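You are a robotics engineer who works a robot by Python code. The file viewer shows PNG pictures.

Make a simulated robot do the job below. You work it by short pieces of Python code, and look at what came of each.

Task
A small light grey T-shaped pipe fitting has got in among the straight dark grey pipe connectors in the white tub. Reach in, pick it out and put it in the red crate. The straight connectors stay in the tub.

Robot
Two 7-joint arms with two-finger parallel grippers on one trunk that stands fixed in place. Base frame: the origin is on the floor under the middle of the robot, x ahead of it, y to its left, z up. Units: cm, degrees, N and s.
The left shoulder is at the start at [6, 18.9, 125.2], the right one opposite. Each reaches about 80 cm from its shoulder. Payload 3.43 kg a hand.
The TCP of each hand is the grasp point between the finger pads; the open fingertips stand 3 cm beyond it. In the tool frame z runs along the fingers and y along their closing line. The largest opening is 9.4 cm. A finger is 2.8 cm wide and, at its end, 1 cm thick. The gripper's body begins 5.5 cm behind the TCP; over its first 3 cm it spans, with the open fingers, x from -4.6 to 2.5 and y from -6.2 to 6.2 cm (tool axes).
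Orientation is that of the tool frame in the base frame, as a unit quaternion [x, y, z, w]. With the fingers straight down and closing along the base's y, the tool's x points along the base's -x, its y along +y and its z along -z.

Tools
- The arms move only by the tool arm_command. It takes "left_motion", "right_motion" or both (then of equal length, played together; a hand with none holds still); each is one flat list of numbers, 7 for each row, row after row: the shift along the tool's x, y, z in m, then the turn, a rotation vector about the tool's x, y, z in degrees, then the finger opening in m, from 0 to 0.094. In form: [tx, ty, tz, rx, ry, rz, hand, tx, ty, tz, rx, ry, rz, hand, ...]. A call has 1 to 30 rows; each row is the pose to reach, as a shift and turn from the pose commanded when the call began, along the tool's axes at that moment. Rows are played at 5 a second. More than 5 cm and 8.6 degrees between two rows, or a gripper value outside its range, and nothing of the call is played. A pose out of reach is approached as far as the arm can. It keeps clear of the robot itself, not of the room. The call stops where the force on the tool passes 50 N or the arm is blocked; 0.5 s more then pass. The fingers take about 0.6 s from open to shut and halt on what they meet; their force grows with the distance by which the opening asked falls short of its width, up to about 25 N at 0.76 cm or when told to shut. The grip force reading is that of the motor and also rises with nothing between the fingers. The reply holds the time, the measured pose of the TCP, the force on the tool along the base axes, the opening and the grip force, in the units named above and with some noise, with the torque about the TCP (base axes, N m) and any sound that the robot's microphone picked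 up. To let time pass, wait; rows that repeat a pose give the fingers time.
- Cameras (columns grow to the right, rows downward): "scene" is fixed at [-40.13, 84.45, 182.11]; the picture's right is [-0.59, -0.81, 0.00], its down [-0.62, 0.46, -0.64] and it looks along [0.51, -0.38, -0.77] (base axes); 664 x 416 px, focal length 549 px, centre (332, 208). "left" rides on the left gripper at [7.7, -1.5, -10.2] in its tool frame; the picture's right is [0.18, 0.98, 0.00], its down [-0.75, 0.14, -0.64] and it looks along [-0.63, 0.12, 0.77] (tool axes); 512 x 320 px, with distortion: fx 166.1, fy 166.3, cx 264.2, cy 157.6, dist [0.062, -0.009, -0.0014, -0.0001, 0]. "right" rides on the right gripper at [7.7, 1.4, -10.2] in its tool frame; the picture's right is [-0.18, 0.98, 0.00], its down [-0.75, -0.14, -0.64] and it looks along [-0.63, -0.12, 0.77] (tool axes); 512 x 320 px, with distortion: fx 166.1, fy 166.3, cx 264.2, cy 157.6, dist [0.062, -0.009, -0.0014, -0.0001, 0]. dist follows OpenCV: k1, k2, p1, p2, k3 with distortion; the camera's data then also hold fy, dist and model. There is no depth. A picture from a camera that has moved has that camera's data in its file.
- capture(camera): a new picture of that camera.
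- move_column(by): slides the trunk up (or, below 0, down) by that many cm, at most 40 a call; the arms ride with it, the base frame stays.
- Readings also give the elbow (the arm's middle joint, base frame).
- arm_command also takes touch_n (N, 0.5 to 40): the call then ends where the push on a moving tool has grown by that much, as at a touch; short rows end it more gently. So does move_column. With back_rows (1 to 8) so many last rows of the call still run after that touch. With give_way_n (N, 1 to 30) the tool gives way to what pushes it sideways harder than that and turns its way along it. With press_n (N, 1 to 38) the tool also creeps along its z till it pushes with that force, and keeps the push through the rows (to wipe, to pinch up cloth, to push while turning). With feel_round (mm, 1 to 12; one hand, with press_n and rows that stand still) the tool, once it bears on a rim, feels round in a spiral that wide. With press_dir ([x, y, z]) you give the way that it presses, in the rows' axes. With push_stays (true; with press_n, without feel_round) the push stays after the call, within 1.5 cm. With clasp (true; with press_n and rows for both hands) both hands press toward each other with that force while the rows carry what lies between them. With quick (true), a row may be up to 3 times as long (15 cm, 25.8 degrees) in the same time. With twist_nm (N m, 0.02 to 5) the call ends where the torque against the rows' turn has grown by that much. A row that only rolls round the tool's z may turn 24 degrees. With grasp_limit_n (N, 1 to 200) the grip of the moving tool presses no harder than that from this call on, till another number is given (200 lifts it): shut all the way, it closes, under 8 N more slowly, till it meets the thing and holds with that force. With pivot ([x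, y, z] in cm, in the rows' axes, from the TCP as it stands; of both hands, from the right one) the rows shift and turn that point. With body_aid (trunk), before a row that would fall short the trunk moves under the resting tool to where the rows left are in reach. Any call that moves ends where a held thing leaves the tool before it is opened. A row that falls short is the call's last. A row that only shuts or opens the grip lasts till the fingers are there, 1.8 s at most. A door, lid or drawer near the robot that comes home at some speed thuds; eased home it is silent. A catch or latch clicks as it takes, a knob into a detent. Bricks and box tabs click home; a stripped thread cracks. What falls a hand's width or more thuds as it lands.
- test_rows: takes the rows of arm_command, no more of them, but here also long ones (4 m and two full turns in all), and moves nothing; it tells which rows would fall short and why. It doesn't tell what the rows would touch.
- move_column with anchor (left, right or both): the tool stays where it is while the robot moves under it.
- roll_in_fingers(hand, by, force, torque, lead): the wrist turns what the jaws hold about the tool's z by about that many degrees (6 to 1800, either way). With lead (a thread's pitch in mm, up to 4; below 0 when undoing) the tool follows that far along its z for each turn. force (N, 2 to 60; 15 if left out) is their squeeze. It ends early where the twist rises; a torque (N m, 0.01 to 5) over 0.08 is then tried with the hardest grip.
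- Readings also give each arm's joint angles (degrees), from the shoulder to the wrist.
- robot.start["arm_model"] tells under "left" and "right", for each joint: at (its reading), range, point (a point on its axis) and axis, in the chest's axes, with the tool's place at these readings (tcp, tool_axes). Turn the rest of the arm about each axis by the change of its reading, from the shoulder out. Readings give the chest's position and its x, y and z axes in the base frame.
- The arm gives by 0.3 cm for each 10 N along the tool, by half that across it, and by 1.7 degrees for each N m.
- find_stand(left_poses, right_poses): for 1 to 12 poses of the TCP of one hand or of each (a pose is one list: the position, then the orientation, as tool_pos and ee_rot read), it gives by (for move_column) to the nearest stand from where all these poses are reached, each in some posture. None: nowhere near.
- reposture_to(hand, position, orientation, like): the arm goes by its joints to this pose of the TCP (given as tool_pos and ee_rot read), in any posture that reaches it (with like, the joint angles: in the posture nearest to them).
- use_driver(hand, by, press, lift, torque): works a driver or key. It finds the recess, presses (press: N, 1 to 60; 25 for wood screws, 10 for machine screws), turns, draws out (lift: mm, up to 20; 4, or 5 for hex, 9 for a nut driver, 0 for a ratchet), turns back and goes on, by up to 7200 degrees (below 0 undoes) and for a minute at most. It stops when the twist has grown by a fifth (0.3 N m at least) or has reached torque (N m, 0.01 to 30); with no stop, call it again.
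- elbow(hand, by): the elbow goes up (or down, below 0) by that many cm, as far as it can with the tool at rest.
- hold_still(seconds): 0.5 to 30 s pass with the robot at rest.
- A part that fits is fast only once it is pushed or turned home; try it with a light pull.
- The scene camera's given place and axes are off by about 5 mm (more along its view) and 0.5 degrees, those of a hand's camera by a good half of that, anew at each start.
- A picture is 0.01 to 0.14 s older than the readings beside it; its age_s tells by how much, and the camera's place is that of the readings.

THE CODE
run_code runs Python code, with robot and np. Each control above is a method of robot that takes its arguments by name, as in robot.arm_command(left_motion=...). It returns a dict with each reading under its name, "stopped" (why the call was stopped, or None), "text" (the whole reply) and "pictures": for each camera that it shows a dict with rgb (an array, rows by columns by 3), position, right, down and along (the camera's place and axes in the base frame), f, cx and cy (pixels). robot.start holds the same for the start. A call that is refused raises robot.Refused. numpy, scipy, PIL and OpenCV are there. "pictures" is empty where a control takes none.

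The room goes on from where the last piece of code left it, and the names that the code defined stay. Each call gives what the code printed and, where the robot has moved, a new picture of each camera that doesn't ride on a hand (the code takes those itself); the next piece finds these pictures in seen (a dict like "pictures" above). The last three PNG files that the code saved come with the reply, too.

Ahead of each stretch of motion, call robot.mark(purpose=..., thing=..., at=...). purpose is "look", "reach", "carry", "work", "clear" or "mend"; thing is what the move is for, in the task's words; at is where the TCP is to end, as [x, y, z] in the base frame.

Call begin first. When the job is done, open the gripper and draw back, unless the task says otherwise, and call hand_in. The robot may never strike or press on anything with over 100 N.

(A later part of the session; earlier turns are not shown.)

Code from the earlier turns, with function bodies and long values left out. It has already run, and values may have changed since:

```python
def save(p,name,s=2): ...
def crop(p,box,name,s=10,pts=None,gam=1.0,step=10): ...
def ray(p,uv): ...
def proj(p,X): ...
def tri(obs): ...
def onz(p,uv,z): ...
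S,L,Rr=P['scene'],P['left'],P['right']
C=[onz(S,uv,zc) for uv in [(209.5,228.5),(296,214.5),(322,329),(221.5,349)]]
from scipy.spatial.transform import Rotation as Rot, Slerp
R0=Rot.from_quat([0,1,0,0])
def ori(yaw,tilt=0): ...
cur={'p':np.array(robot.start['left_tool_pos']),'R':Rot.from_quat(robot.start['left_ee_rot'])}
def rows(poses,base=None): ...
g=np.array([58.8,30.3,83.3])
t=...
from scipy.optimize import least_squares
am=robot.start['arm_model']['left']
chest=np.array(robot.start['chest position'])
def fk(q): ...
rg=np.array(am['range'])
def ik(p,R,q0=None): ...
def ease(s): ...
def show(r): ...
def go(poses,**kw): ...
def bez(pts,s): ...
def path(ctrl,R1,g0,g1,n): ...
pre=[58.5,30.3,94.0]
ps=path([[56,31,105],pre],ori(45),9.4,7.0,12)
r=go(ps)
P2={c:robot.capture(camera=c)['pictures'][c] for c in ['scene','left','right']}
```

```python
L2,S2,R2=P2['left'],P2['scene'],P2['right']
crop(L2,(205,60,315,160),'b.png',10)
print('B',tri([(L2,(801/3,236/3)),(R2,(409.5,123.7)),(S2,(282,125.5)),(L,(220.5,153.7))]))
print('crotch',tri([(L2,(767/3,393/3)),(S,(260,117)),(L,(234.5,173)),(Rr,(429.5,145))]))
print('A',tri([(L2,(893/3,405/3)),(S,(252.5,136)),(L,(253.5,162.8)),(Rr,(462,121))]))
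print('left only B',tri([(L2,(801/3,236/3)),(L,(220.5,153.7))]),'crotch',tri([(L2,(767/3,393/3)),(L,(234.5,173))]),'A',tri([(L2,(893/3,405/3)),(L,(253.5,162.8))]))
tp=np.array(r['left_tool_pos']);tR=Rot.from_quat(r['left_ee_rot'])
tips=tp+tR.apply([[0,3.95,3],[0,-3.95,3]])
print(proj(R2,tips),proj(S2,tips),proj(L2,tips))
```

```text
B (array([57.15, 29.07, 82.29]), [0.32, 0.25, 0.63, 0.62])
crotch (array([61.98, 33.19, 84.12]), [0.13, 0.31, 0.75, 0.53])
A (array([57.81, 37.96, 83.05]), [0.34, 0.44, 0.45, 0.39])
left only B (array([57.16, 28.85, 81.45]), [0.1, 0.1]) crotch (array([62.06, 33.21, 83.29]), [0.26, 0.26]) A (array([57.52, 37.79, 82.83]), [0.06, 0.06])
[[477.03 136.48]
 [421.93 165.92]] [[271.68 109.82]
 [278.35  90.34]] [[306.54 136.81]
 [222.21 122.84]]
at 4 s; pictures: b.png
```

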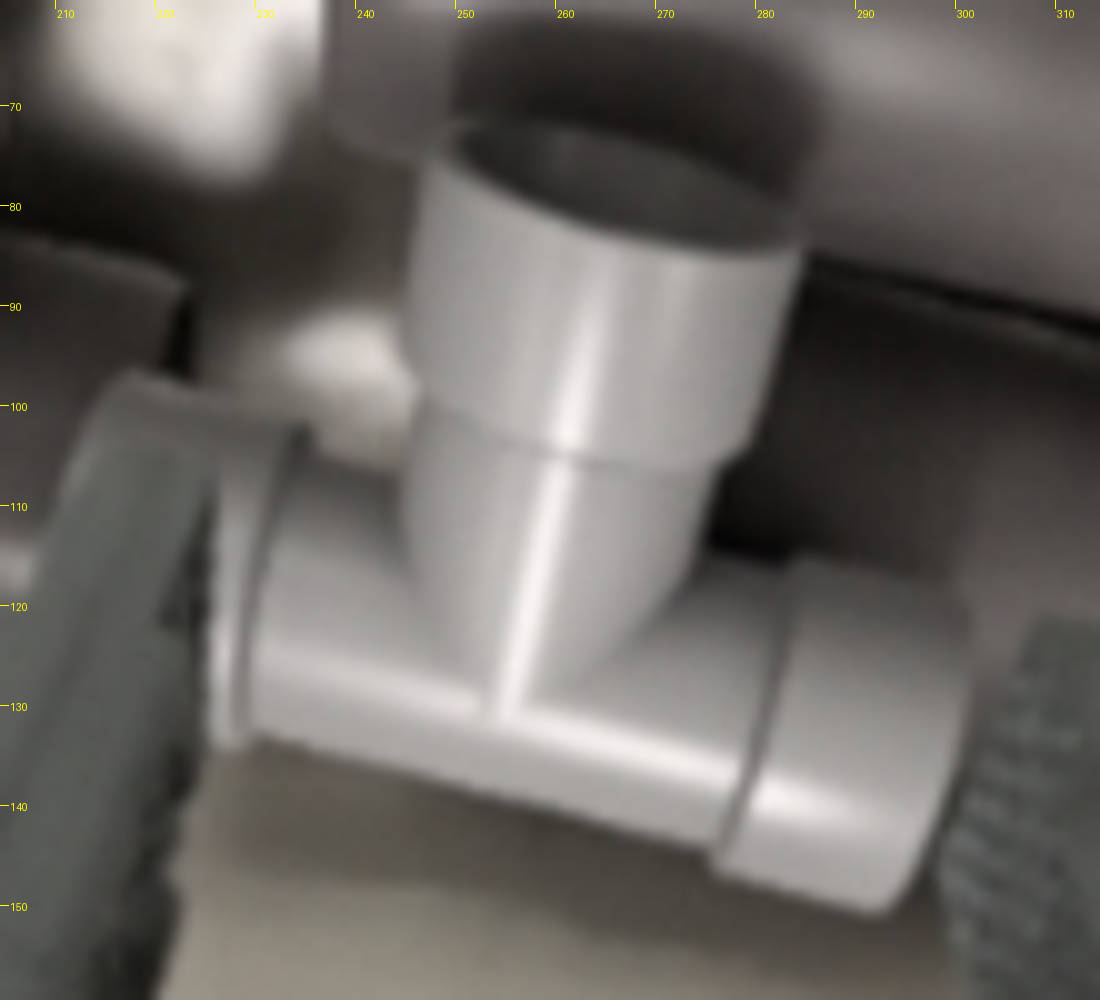

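```python
obs=[(0,'B',0,[(247,75),(250,71.5),(262,71.3),(275,75.5),(284.7,84),(276,85),(262,82.7),(252,78)]),
(0,'B',1,[(246,98),(252,102),(261,105),(272,106),(279,103.5)]),(0,'A',1,[(284,115.5),(282,125),(279,138),(276,146.5)]),
(0,'A',0,[(300,119),(301.5,128),(298,142),(293,150.5)]),(0,'C',1,[(235,102),(232,109),(229.5,120),(229,133.5)]),
(1,'B',0,[(395.5,127),(399,120),(408,115.3),(417,114.3),(423.5,119.5),(420.5,126.5),(413,131.5),(403,133.7)]),
(1,'A',1,[(437,120),(445,127),(453.5,137.3)]),(1,'A',0,[(453,112),(464,119.5),(472.5,129)]),(1,'C',1,[(398,142),(405,150),(411.5,157)]),(1,'C',0,[(386.3,147.5),(392,155.5),(399,162.3)]),
(2,'A',0,[(244.3,134),(247,130),(253,129),(259,132.5),(261,137.5),(258,142),(252,142.7),(246,139.5)]),(2,'B',1,[(273,116),(271,123),(271.5,131)]),(2,'B',0,[(283.5,117),(280.5,124),(281,133.5)]),(2,'C',1,[(256,110),(261,108.5),(267,111),(271,116)]),
(3,'B',0,[(214,160.5),(220,159),(225,154),(227.5,148)]),(3,'A',0,[(248.5,156),(249,163),(252.5,168.5),(257,170.5),(258.7,166)])]
cams=[L2,R2,S2,L]
th=np.linspace(0,2*np.pi,361)
def circ(x,arm,k):
    R=Rot.from_euler('zyx',x[3:6],degrees=True) if False else Rot.from_euler('ZYX',x[3:6],degrees=True)
    d={'B':np.array([-1,0,0]),'A':np.array([0,1,0]),'C':np.array([0,-1,0])}[arm]
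    e=np.cross(d,[0,0,1]);l=(x[9] if arm=='B' else x[7])-k*x[8]
    return x[:3]+R.apply(d*l+x[6]*(np.outer(np.cos(th),e)+np.outer(np.sin(th),[0,0,1])))
def cam(x,i):
    j=[0,1,2,0][i];v=x[10+6*j:16+6*j];p=dict(cams[i]);M=np.stack([p['right'],p['down'],p['along']],1)
    p['position']=p['position']+M@v[:3];M=M@Rot.from_rotvec(v[3:],degrees=True).as_matrix();p['right'],p['down'],p['along']=M.T;return p
def res(x):
    o=[]
    for i,arm,k,pts in obs:
        q=proj(cam(x,i),circ(x,arm,k))
        for u in pts:
            j=np.argmin(np.linalg.norm((q[:-1]+q[1:])/2-u,axis=1));t=q[j+1]-q[j];t/=np.linalg.norm(t);w=u-q[j];o.append((t[0]*w[1]-t[1]*w[0])/.5)
    sg=np.r_[[.2]*3,[.25]*3,[.2]*3,[.25]*3,.4,.4,.8,[.4]*3]
    return np.r_[o,x[10:]/sg]
x0=np.r_[62,33.3,82,42,0,6,2.2,6.5,2.7,6.5,np.zeros(18)]
s=least_squares(res,x0,loss='soft_l1',diff_step=None);X=s.x;print(X[:10],X[10:].reshape(3,6),np.std(s.fun))
RT=Rot.from_euler('ZYX',X[3:6],degrees=True);print(RT.as_matrix())
crop(L2,(205,60,315,160),'b.png',10,pts=np.concatenate([proj(cam(X,0),circ(X,a,k))[::6] for a in 'ABC' for k in (0,1)]))
print('socket mid',X[:3]+RT.apply([-(X[9]-X[8]/2),0,0]))
```

```text
[62.   33.54 82.3  43.37 -0.08  7.56  2.38  6.23  2.57  6.61] [[ 0.13  0.21 -0.01 -0.47  0.01 -0.03]
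 [ 0.02 -0.06  0.13  0.05 -0.05 -0.08]
 [ 0.09  0.07 -0.7  -0.08  0.13  0.18]] 0.7022595226014858
[[ 0.73 -0.68  0.09]
 [ 0.69  0.72 -0.1 ]
 [ 0.    0.13  0.99]]
socket mid [58.14 29.89 82.29]
at 4 s; pictures: b.png
```

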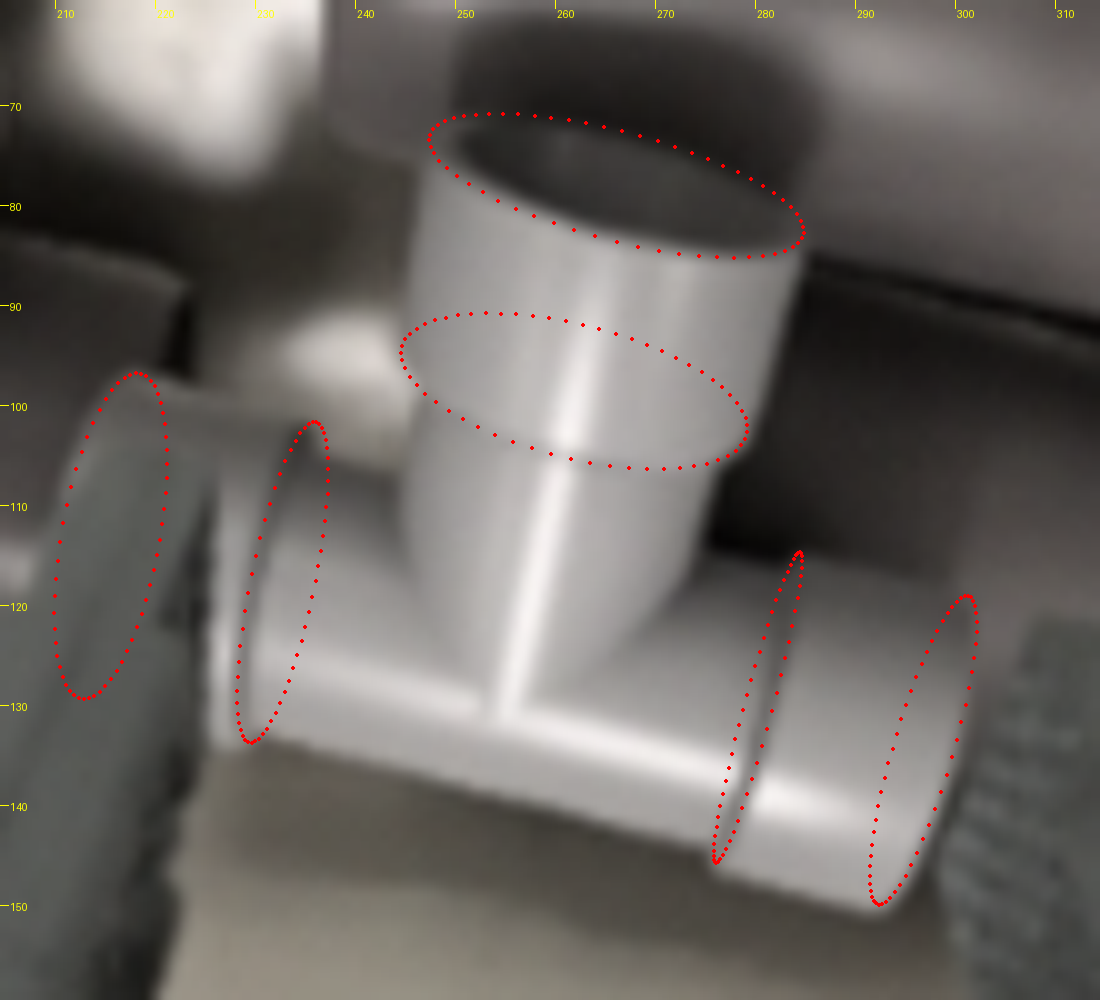

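```python
Rg=Rot.from_euler('ZYX',[43.4,0,4],degrees=True)*R0
gp=X[:3]+RT.apply([-5.2,0,0])+Rg.apply([0,0,-1.25])
print(gp)
ps=path([gp+[0,0,4],gp],Rg,7.0,7.0,8)
print(robot.test_rows(left_motion=rows(ps))['text'])
robot.mark(purpose='reach',thing='light grey T-shaped pipe fitting',at=[float(v) for v in gp])
r=go(ps)
if r['stopped'] is None and np.linalg.norm(r['left_contact_force'])<4 and np.linalg.norm(np.array(r['left_tool_pos'])-gp)<0.5:
    r=go([(gp,Rg,0.0)])
P3={c:robot.capture(camera=c)['pictures'][c] for c in ['scene','left','right']}
save(P3['left'],'left.png',3);crop(P3['right'],(330,60,512,260),'right.png',5,step=20)
```

```text
[58.28 29.91 83.54]
every row is in reach
t: 5.8
left_tool_pos: [58.35, 30.04, 83.7]
left_ee_rot: [-0.37, 0.928, 0.033, -0.011]
left_contact_force: [-0.4, 0.8, 1.3]
left_ft_torque: [0.06, 0.0, 0.0]
left_gripper_width: 6.9
left_grip_force: 0.1
left_joint angles: [10.7, 93.1, 0.9, 37.7, -4.4, 50.1, 35.7]
left_elbow: [36.98, 24.94, 120.05]
right_tool_pos: [41.38, 0.47, 105.3]
right_ee_rot: [0.0, 1.0, -0.002, -0.002]
right_contact_force: [0.0, -0.1, -0.4]
right_ft_torque: [-0.01, 0.01, -0.02]
right_gripper_width: 9.41
right_grip_force: 0.2
right_joint angles: [-28.8, 23.6, 32.4, 88.0, -0.1, 36.0, 28.9]
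right_elbow: [24.77, -8.38, 145.89]
left joints allow a turn about the tool's z of: [200.0, -130.0]
trunk travel left (down, up): [-82.4, 16.6]
chest position: [0.18, 0.24, 125.21]
chest axes: [[1.0, 0.0, -0.0023], [0.0, 1.0, -0.001], [0.0023, 0.001, 1.0]]
t: 6.9
left_tool_pos: [58.33, 30.03, 83.66]
left_ee_rot: [-0.37, 0.929, 0.031, -0.012]
left_contact_force: [-0.1, -0.2, 1.3]
left_mean force: [-0.4, -0.09, 0.78]
left_ft_torque: [0.03, -0.06, -0.02]
left_gripper_width: 4.75
left_grip_force: 25.3
left_joint angles: [10.7, 93.3, 0.9, 37.6, -4.3, 50.2, 35.6]
left_elbow: [37.01, 24.69, 119.92]
right_tool_pos: [41.38, 0.46, 105.29]
right_ee_rot: [0.0, 1.0, -0.002, -0.002]
right_contact_force: [-0.7, -0.6, -0.1]
right_mean force: [-0.25, -0.07, 0.08]
right_ft_torque: [0.02, -0.03, 0.0]
right_gripper_width: 9.41
right_grip_force: 0.1
right_joint angles: [-28.8, 23.6, 32.4, 88.0, -0.1, 36.0, 28.9]
right_elbow: [24.77, -8.38, 145.89]
left joints allow a turn about the tool's z of: [200.0, -130.0]
trunk travel left (down, up): [-82.4, 16.6]
chest position: [0.17, 0.22, 125.21]
chest axes: [[1.0, 0.0, -0.0021], [0.0, 1.0, -0.0008], [0.0021, 0.0008, 1.0]]
at 7 s; pictures: scene, left.png, right.png
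```

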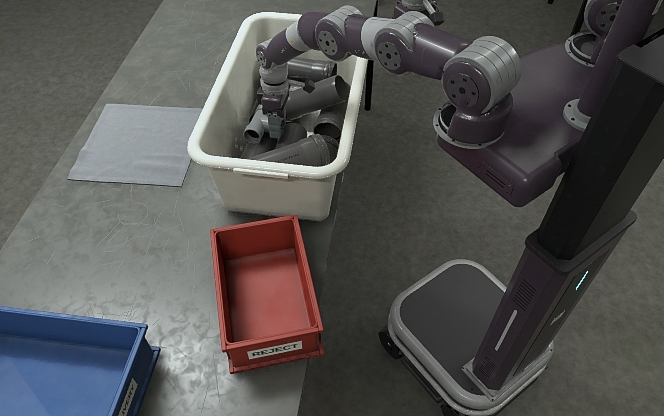

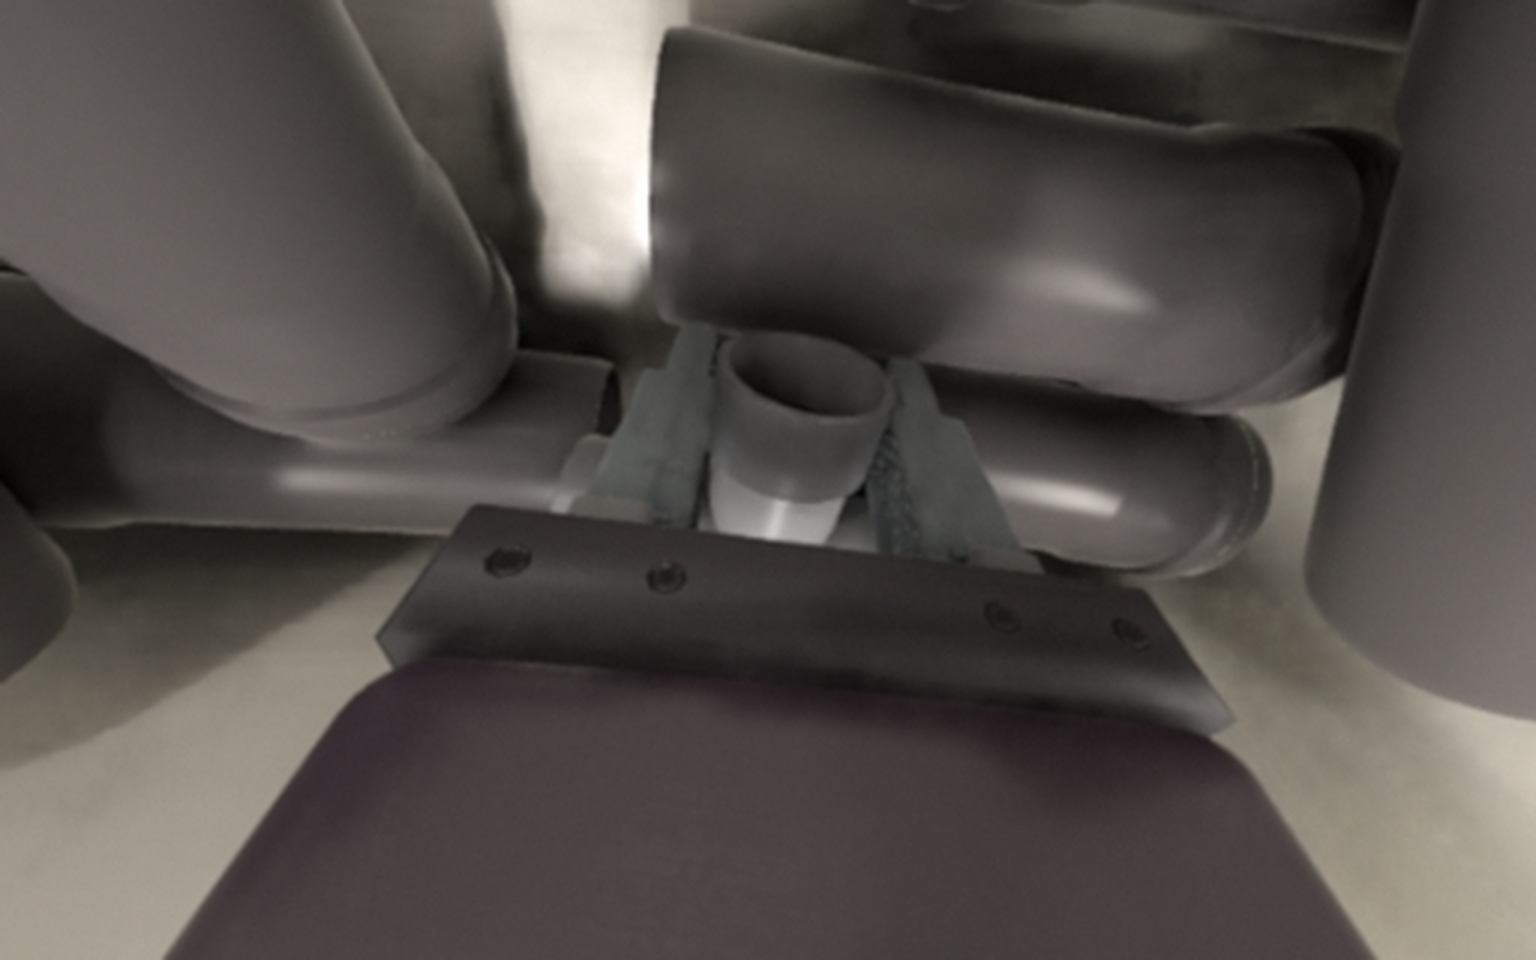

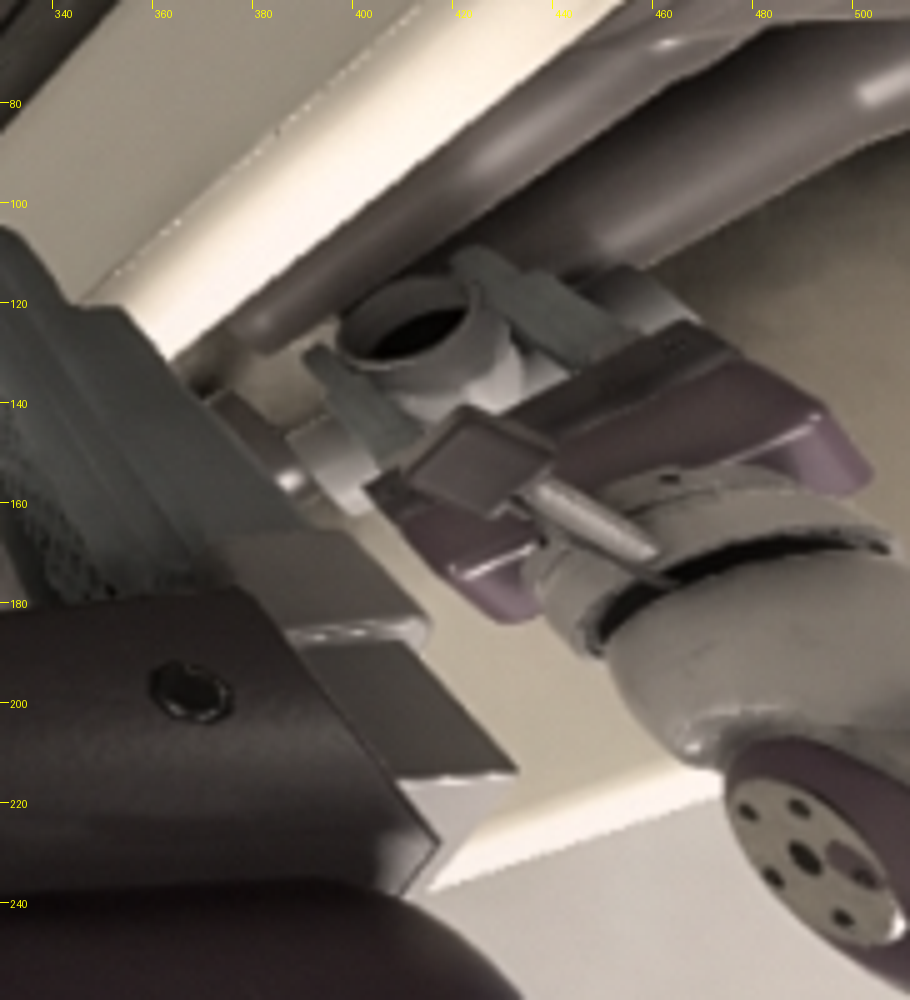

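```python
print('cam corner',proj(S2,tp+tR.apply([[9.0,-0.3,-9.3],[8.5,-3.1,-9.3]])),proj(R2,tp+tR.apply([[9.0,-0.3,-9.3],[8.5,-3.1,-9.3]])))
from scipy.interpolate import BSpline
cc=np.mean(C,0)
Rp=Rot.from_euler('ZYX',[66,0,-3.5],degrees=True)*R0
pl=cc+Rp.apply([2.0,0,0]); above=np.array([pl[0],pl[1],89.5])
ctrl=np.array([gp,gp+[-.5,-.5,8],[55,30,102],[38,42,106],[pl[0]+2,pl[1]-1.5,106],above+[0,0,7],above])
k=3;kn=np.r_[[0]*k,np.linspace(0,1,len(ctrl)-k+1),[1]*k]
cv=BSpline(kn,ctrl,k)(np.linspace(0,1,600));sl_=np.r_[0,np.cumsum(np.linalg.norm(np.diff(cv,axis=0),axis=1))]
n=25;tt=(np.arange(n)+.5)/n;v=np.minimum(1,np.minimum(tt,1-tt)/.25);ss=np.cumsum(v)/v.sum()
slp=Slerp([0,1],Rot.concatenate([Rg,Rp]))
ps=[(np.array([np.interp(s_*sl_[-1],sl_,cv[:,j]) for j in range(3)]),slp(ease(np.clip((s_-.1)/.8,0,1))),0.0) for s_ in ss]
Tl=Rg.inv().apply(np.concatenate([circ(X,a,0)[::20] for a in 'ABC'])-gp)
for p,R,_ in ps:
    W=p+R.apply(Tl);u=(W[:,0]-W[:,1])/2**.5;vv=(W[:,0]+W[:,1])/2**.5
    print(p,'u',np.round([u.min(),u.max()],1),'vmax',round(vv.max(),1),'zmin',round(W[:,2].min(),1))
print(sl_[-1],robot.test_rows(left_motion=rows(ps))['text'])
```

```text
cam corner [[308.25  62.03]
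 [308.28  55.01]] [[504.12 189.11]
 [471.18 203.78]]
[58.26 29.89 83.85] u [13.6 26.6] vmax 70.1 zmin 79.5
[58.2  29.84 84.77] u [13.6 26.6] vmax 70.0 zmin 80.4
[58.06 29.77 86.31] u [13.6 26.6] vmax 69.9 zmin 81.9
[57.81 29.71 88.46] u [13.4 26.4] vmax 69.6 zmin 84.1
[57.33 29.73 91.21] u [13.1 26.1] vmax 69.3 zmin 86.8
[56.4  30.   94.47] u [12.2 25.2] vmax 68.8 zmin 90.1
[54.73 30.78 97.85] u [10.4 23.4] vmax 68.1 zmin 93.5
[ 52.33  32.18 100.52] u [ 7.6 20.6] vmax 67.4 zmin 96.2
[ 49.48  34.03 102.36] u [ 4.2 17.1] vmax 66.9 zmin 98.1
[ 46.46  36.1  103.6 ] u [ 0.4 13.4] vmax 66.4 zmin 99.4
[ 43.38  38.29 104.44] u [-3.5  9.5] vmax 66.0 zmin 100.4
[ 40.29  40.54 105.02] u [-7.5  5.6] vmax 65.6 zmin 101.0
[ 37.21  42.83 105.41] u [-11.5   1.6] vmax 65.2 zmin 101.5
[ 34.13  45.16 105.66] u [-15.6  -2.4] vmax 64.9 zmin 101.8
[ 31.06  47.52 105.7 ] u [-19.6  -6.3] vmax 64.5 zmin 101.9
[ 28.02  49.89 105.44] u [-23.6 -10.3] vmax 64.2 zmin 101.7
[ 25.03  52.22 104.7 ] u [-27.5 -14.2] vmax 63.8 zmin 101.0
[ 22.27  54.39 103.1 ] u [-31.1 -17.7] vmax 63.5 zmin 99.5
[ 20.2   56.   100.31] u [-33.8 -20.4] vmax 63.2 zmin 96.7
[19.17 56.8  97.17] u [-35.1 -21.7] vmax 63.0 zmin 93.6
[18.74 57.12 94.44] u [-35.6 -22.3] vmax 63.0 zmin 90.8
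[18.58 57.24 92.28] u [-35.8 -22.5] vmax 63.0 zmin 88.7
[18.53 57.28 90.74] u [-35.9 -22.5] vmax 62.9 zmin 87.1
[18.52 57.29 89.81] u [-35.9 -22.5] vmax 62.9 zmin 86.2
[18.52 57.29 89.5 ] u [-35.9 -22.5] vmax 62.9 zmin 85.9
72.56988349489903 every row is in reach
at 7 s; pictures: scene
```

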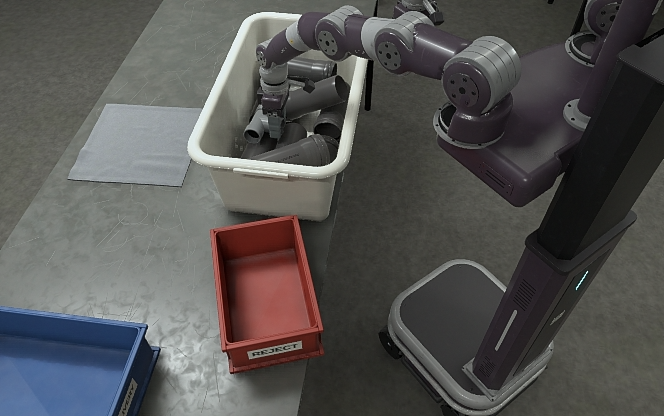

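```python
pl=cc+Rp.apply([2.4,0,0]); above=np.array([pl[0],pl[1],80.0])
ctrl=np.array([gp,gp+[-.5,-.5,8],[55,30,102],[38,42,106],[pl[0]+2,pl[1]-1.5,106],[pl[0],pl[1],95],above])
cv=BSpline(kn,ctrl,k)(np.linspace(0,1,600));sl_=np.r_[0,np.cumsum(np.linalg.norm(np.diff(cv,axis=0),axis=1))]
n=28;tt=(np.arange(n)+.5)/n;v=np.minimum(1,np.minimum(tt,1-tt)/.25);ss=np.cumsum(v)/v.sum()
ps=[(np.array([np.interp(s_*sl_[-1],sl_,cv[:,j]) for j in range(3)]),slp(ease(np.clip((s_-.08)/.74,0,1))),0.0) for s_ in ss]
t=robot.test_rows(left_motion=rows(ps))['text'];print(t)
assert 'every row' in t
robot.mark(purpose='carry',thing='light grey T-shaped pipe fitting to the red crate',at=[float(pl[0]),float(pl[1]),76.2])
r=go(ps)
P4={c:robot.capture(camera=c)['pictures'][c] for c in ['scene','left']}
save(P4['left'],'left.png',3);crop(P4['scene'],(195,200,345,390),'b.png',6,step=20)
```

```text
every row is in reach
t: 12.9
left_tool_pos: [18.23, 56.84, 79.99]
left_ee_rot: [-0.543, 0.839, -0.027, 0.017]
left_contact_force: [0.6, -0.1, -0.1]
left_ft_torque: [-0.02, 0.02, 0.02]
left_gripper_width: 4.75
left_grip_force: 25.4
left_joint angles: [74.1, 70.1, 23.2, 74.1, 15.5, 13.6, -23.5]
left_elbow: [14.37, 48.28, 126.22]
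right_tool_pos: [41.3, 0.46, 105.3]
right_ee_rot: [0.0, 1.0, -0.002, -0.002]
right_contact_force: [-0.2, 0.0, 0.1]
right_ft_torque: [0.01, 0.0, 0.0]
right_gripper_width: 9.41
right_grip_force: 0.1
right_joint angles: [-28.6, 23.3, 33.1, 87.5, 0.0, 36.2, 28.6]
right_elbow: [24.82, -8.43, 145.85]
left joints allow a turn about the tool's z of: [150.0, -200.0]
trunk travel left (down, up): [-82.4, 16.6]
chest position: [0.11, 0.16, 125.14]
chest axes: [[1.0, 0.0, -0.0009], [0.0, 1.0, -0.002], [0.0009, 0.002, 1.0]]
at 13 s; pictures: scene, left.png, b.png
```

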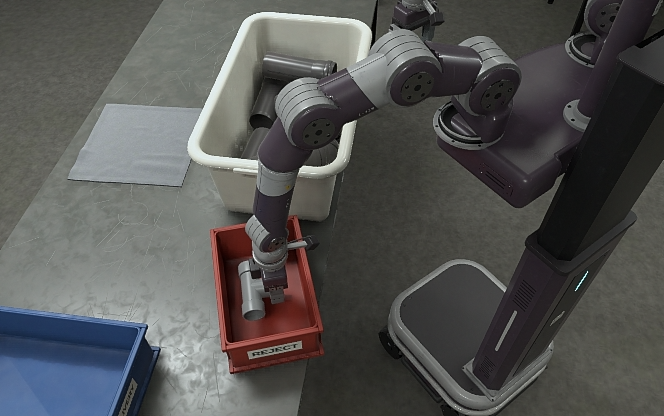

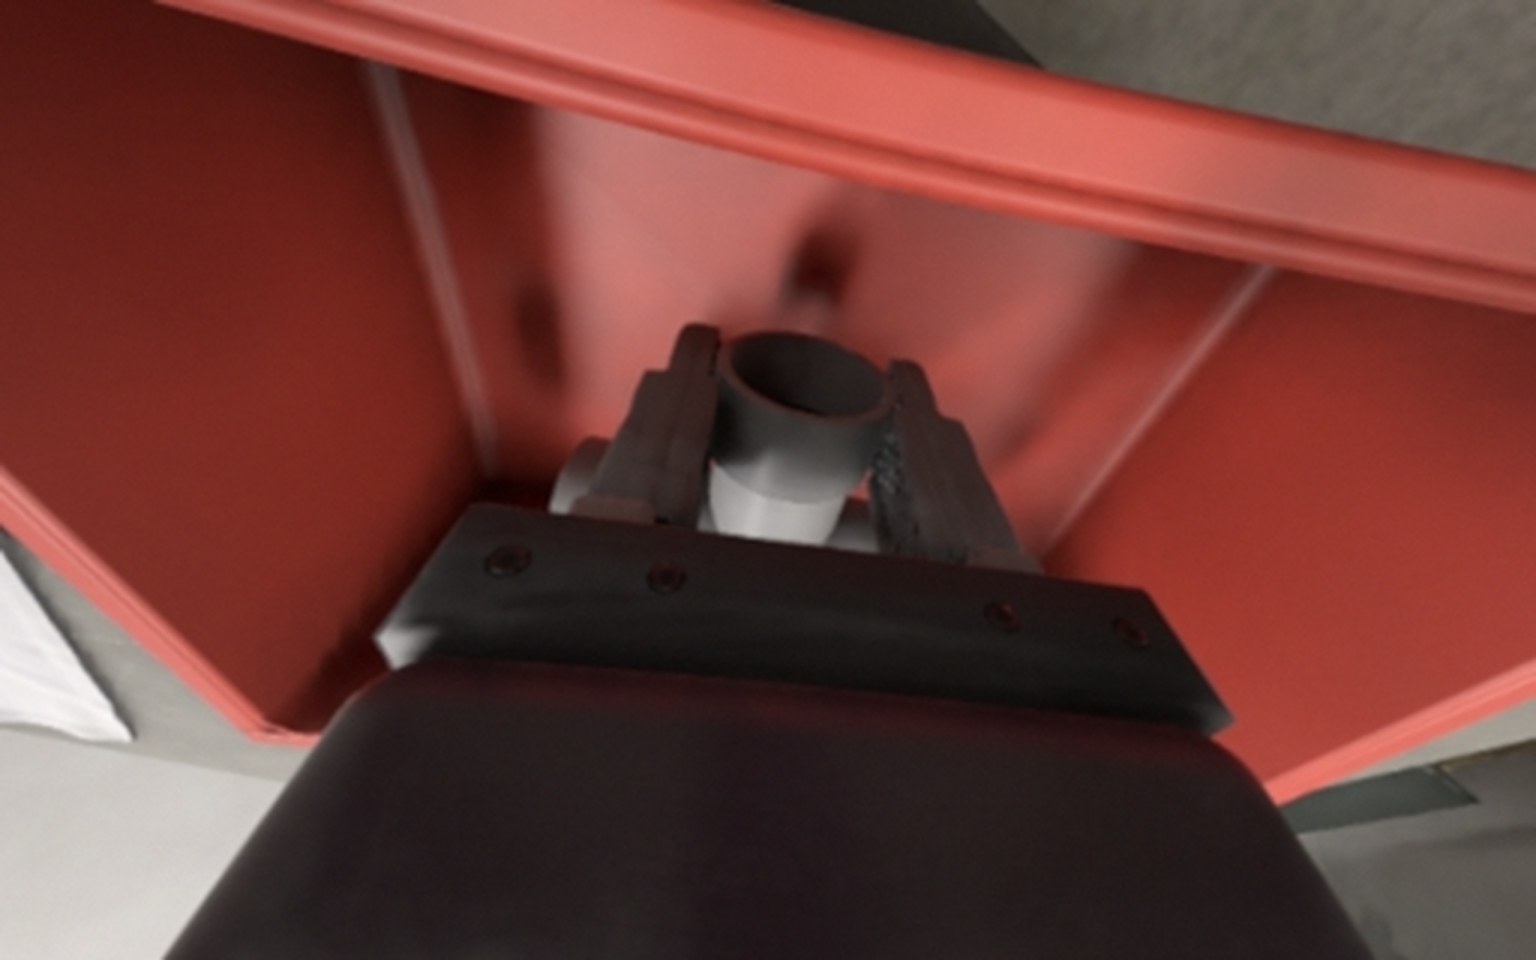

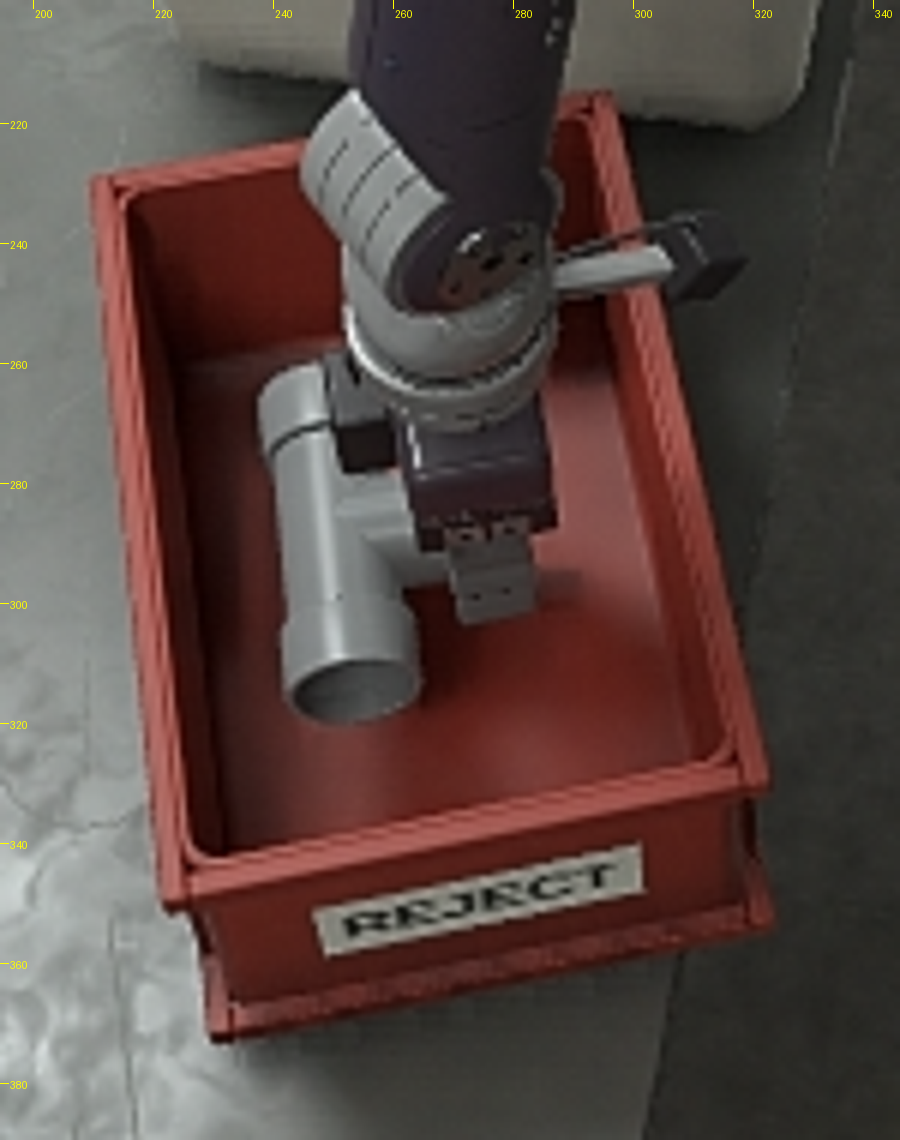

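```python
ps=[(np.array([pl[0],pl[1],z]),Rp,0.0) for z in [79.5,79,78.5,78,77.5,77.1,76.8,76.5,76.25,76.0,75.75,75.5,75.25]]
robot.mark(purpose='carry',thing='light grey T-shaped pipe fitting to the red crate',at=[float(pl[0]),float(pl[1]),76.1])
r=go(ps,touch_n=3)
P5={c:robot.capture(camera=c)['pictures'][c] for c in ['scene','left']}
save(P5['left'],'left.png',3);crop(P5['scene'],(195,200,345,390),'b.png',6,step=20)
```

```text
t: 15.6
left_tool_pos: [18.27, 57.04, 76.39]
left_ee_rot: [-0.543, 0.839, -0.027, 0.017]
left_contact_force: [0.6, -0.6, -0.6]
left_ft_torque: [0.03, 0.03, -0.04]
left_gripper_width: 4.75
left_grip_force: 24.8
left_joint angles: [74.1, 77.6, 21.9, 67.6, 15.2, 13.7, -23.1]
left_elbow: [14.38, 48.21, 122.61]
right_tool_pos: [41.31, 0.48, 105.3]
right_ee_rot: [0.0, 1.0, -0.002, -0.002]
right_contact_force: [0.3, 0.2, -0.2]
right_ft_torque: [-0.01, 0.0, -0.01]
right_gripper_width: 9.41
right_grip_force: 0.0
right_joint angles: [-28.6, 23.3, 33.1, 87.4, 0.0, 36.2, 28.6]
right_elbow: [24.82, -8.43, 145.85]
left joints allow a turn about the tool's z of: [150.0, -200.0]
trunk travel left (down, up): [-82.4, 16.6]
chest position: [0.11, 0.15, 125.13]
chest axes: [[1.0, 0.0, -0.001], [0.0, 1.0, -0.0019], [0.001, 0.0019, 1.0]]
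stopped in row 11 (left hand): the force on the tool changed by as much as was asked; the commanded pose now lies on the row's line, as far along as the tool got
at 16 s; pictures: scene, left.png, b.png
```

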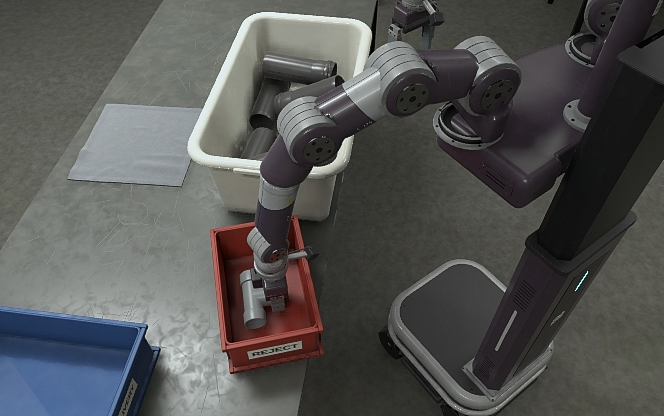

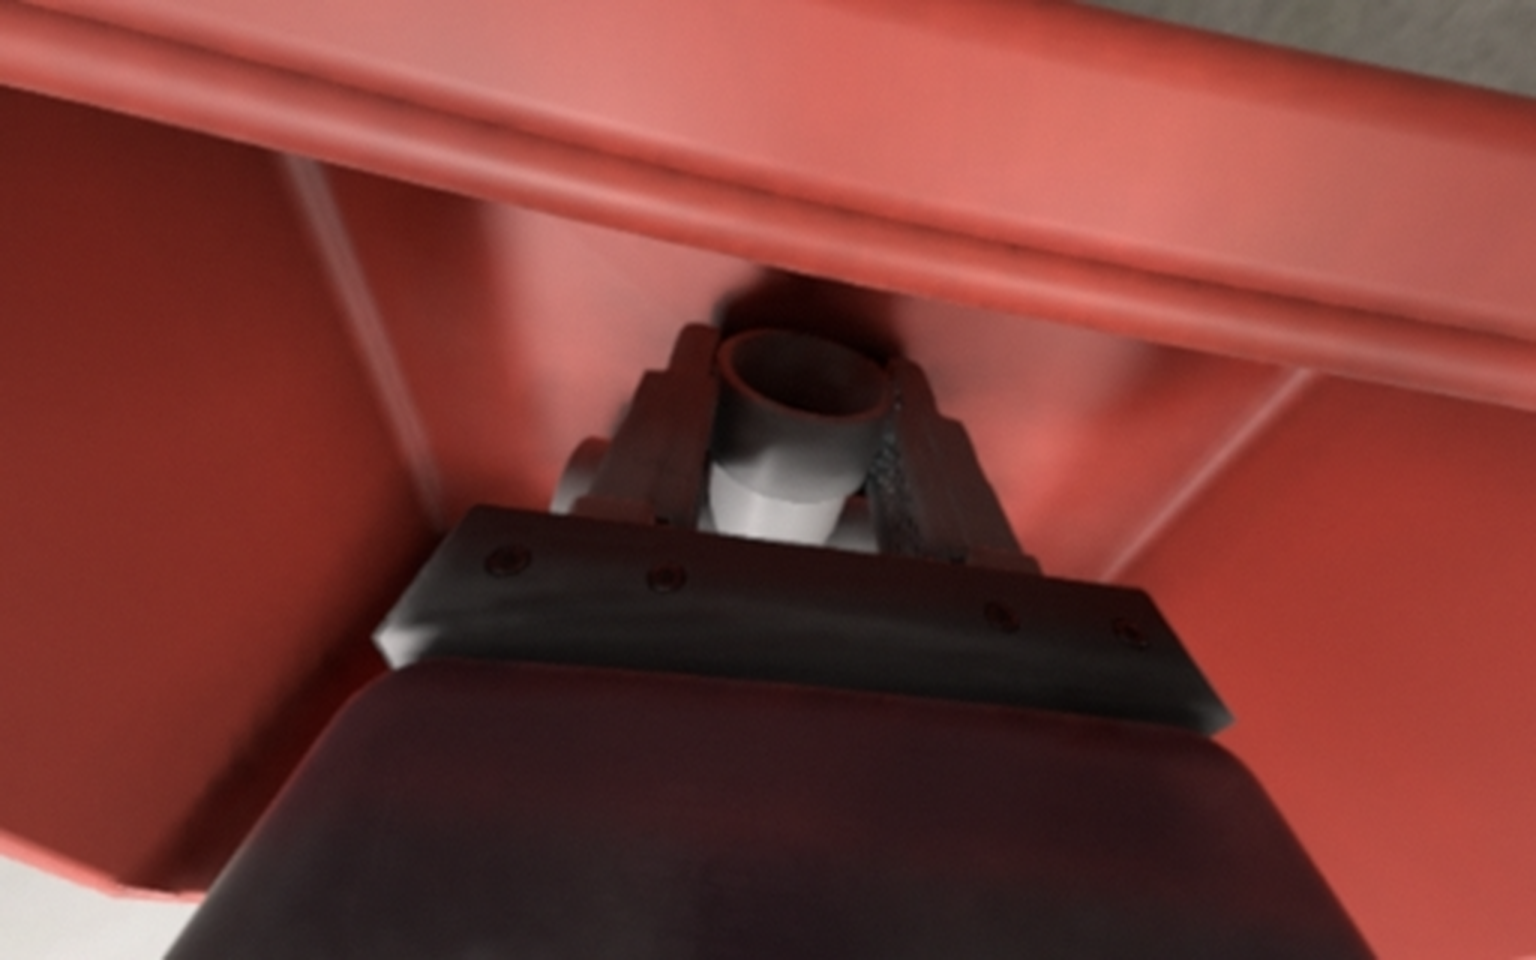

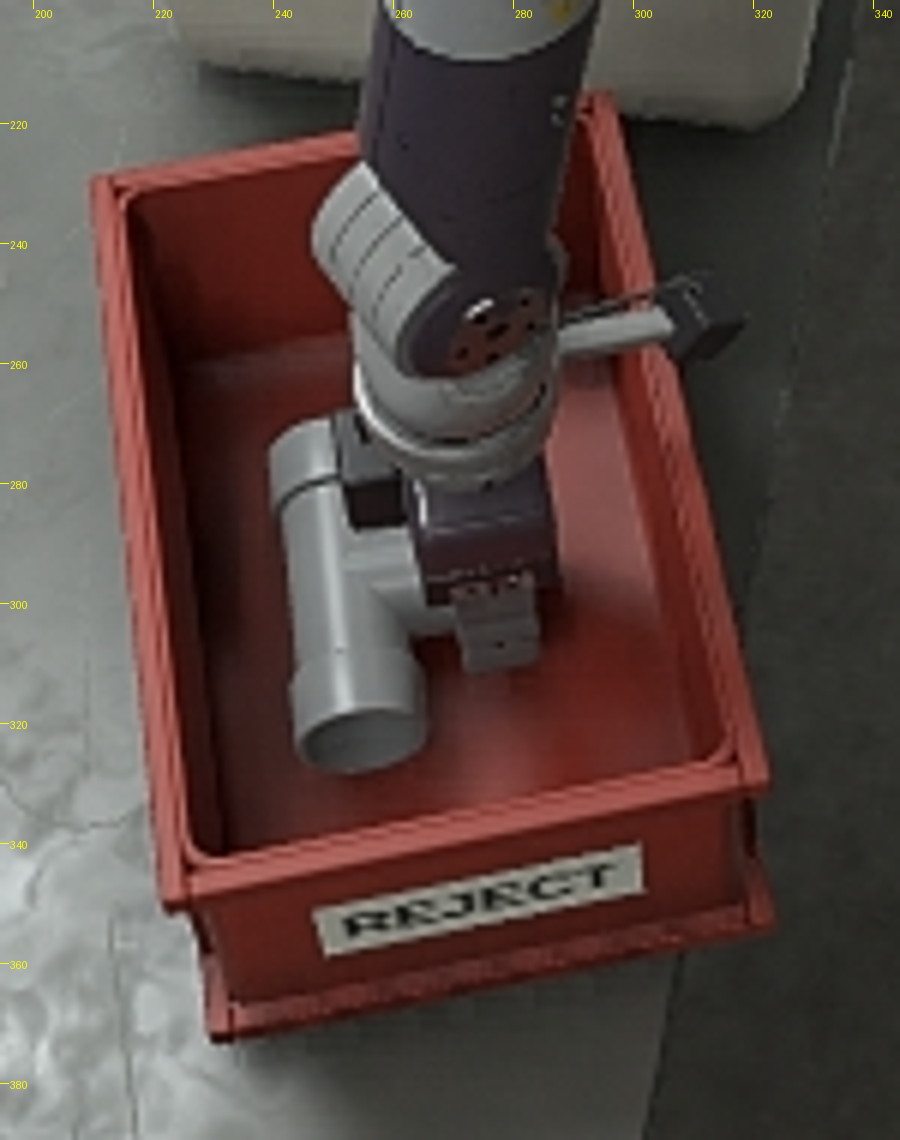

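```python
p0=cur['p'].copy();end=p0+[0,0,24]
robot.mark(purpose='clear',thing='light grey T-shaped pipe fitting',at=[float(v) for v in end])
ps=[(p0,cur['R'],7.2)]+path([end],ori(66),7.2,9.4,10)
r=go(ps)
P6={c:robot.capture(camera=c)['pictures'][c] for c in ['scene','left','right']}
save(P6['left'],'left.png',2);save(P6['scene'],'scene.png',2);save(P6['right'],'right.png',2)
```

```text
t: 18.5
left_tool_pos: [18.48, 56.9, 100.43]
left_ee_rot: [-0.547, 0.837, 0.003, -0.001]
left_contact_force: [-0.2, -0.6, 0.8]
left_ft_torque: [0.02, 0.01, -0.02]
left_gripper_width: 9.35
left_grip_force: 0.1
left_joint angles: [71.8, 36.7, 19.7, 97.2, -0.6, 26.1, -5.1]
left_elbow: [13.57, 42.54, 143.88]
right_tool_pos: [41.29, 0.48, 105.31]
right_ee_rot: [0.0, 1.0, -0.002, -0.002]
right_contact_force: [-0.5, -0.3, 0.1]
right_ft_torque: [0.0, -0.01, -0.01]
right_gripper_width: 9.41
right_grip_force: 0.1
right_joint angles: [-28.6, 23.3, 33.1, 87.4, 0.0, 36.2, 28.6]
right_elbow: [24.82, -8.43, 145.85]
left joints allow a turn about the tool's z of: [160.0, -170.0]
trunk travel left (down, up): [-82.4, 16.6]
chest position: [0.1, 0.14, 125.13]
chest axes: [[1.0, 0.0, -0.0008], [0.0, 1.0, -0.0019], [0.0008, 0.0019, 1.0]]
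at 18 s; pictures: scene, left.png, scene.png, right.png
```

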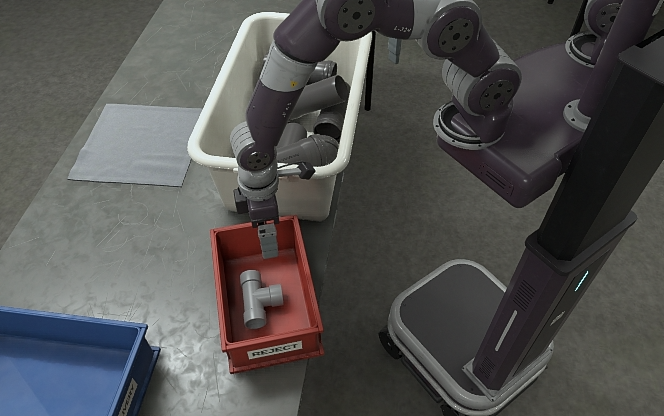

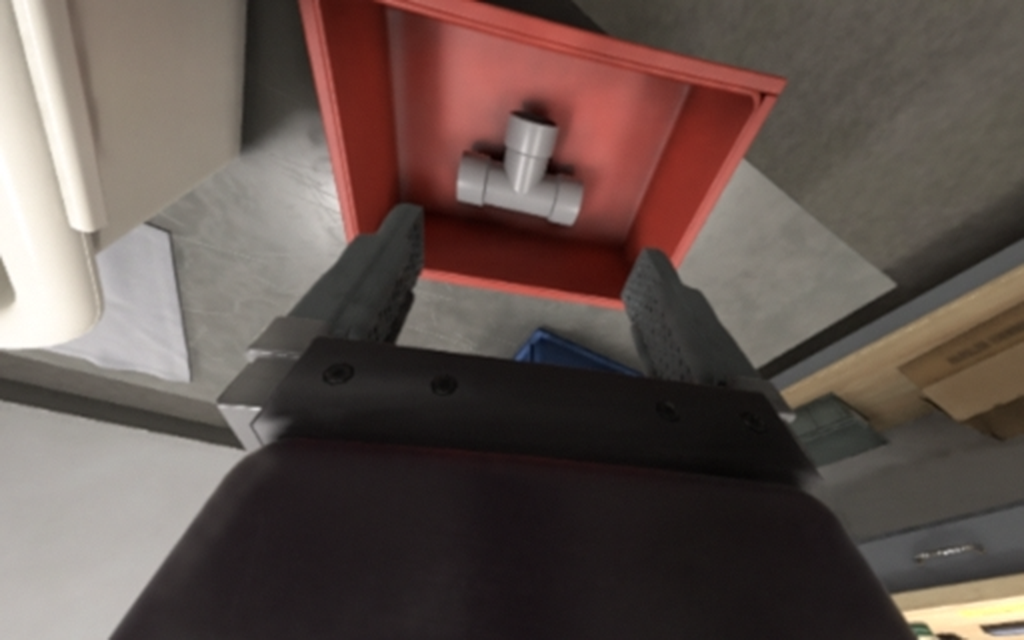

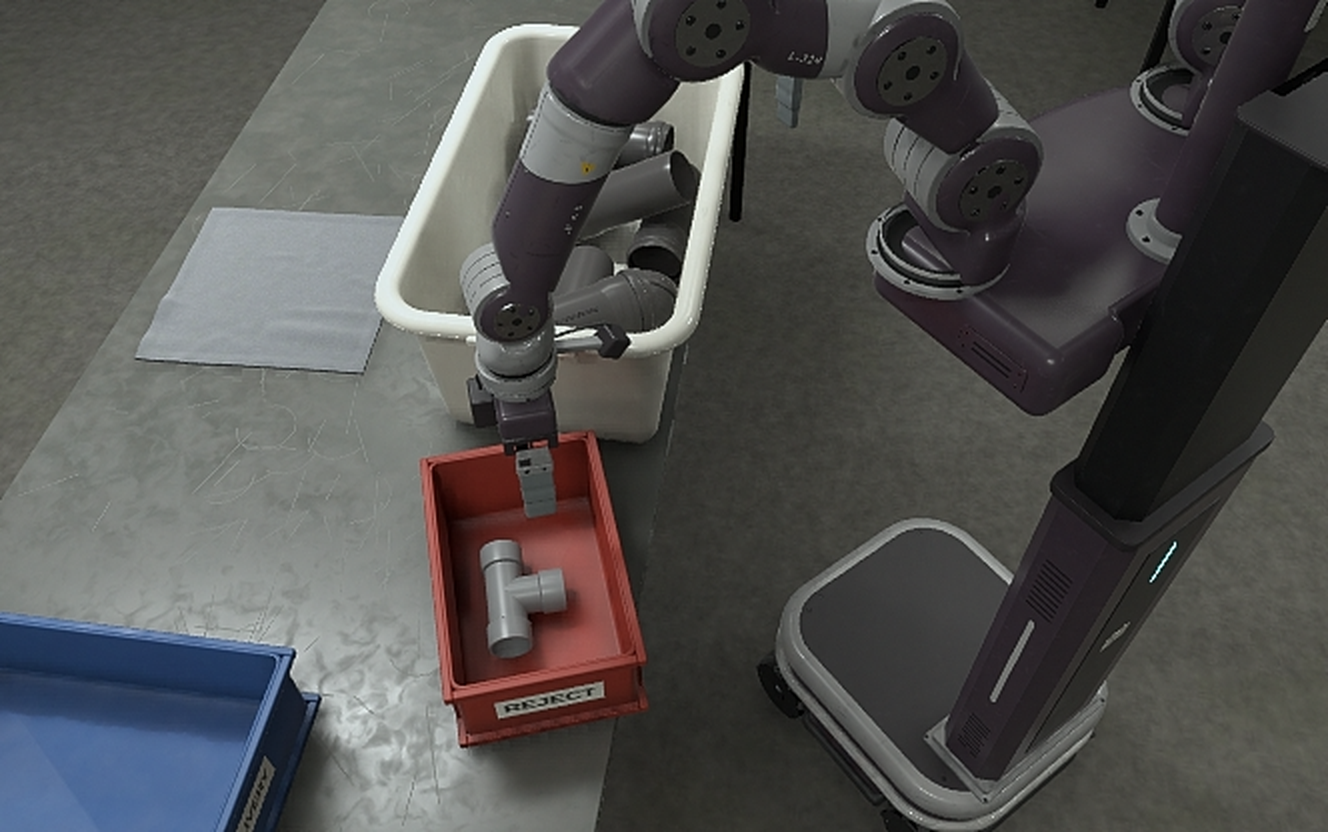

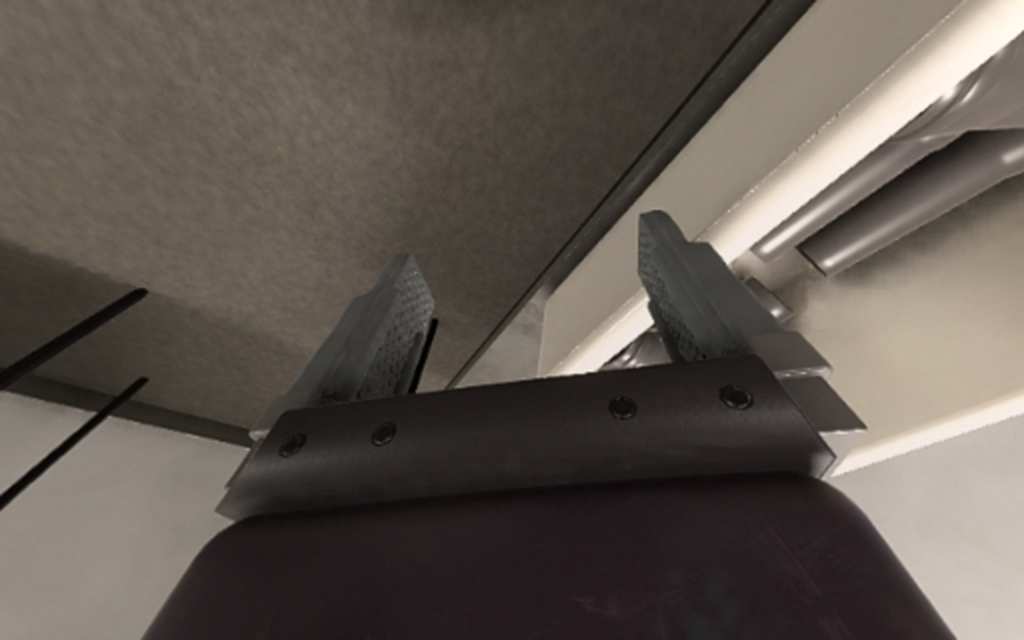

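Request:
hand_in()

```text
Handed in.
```

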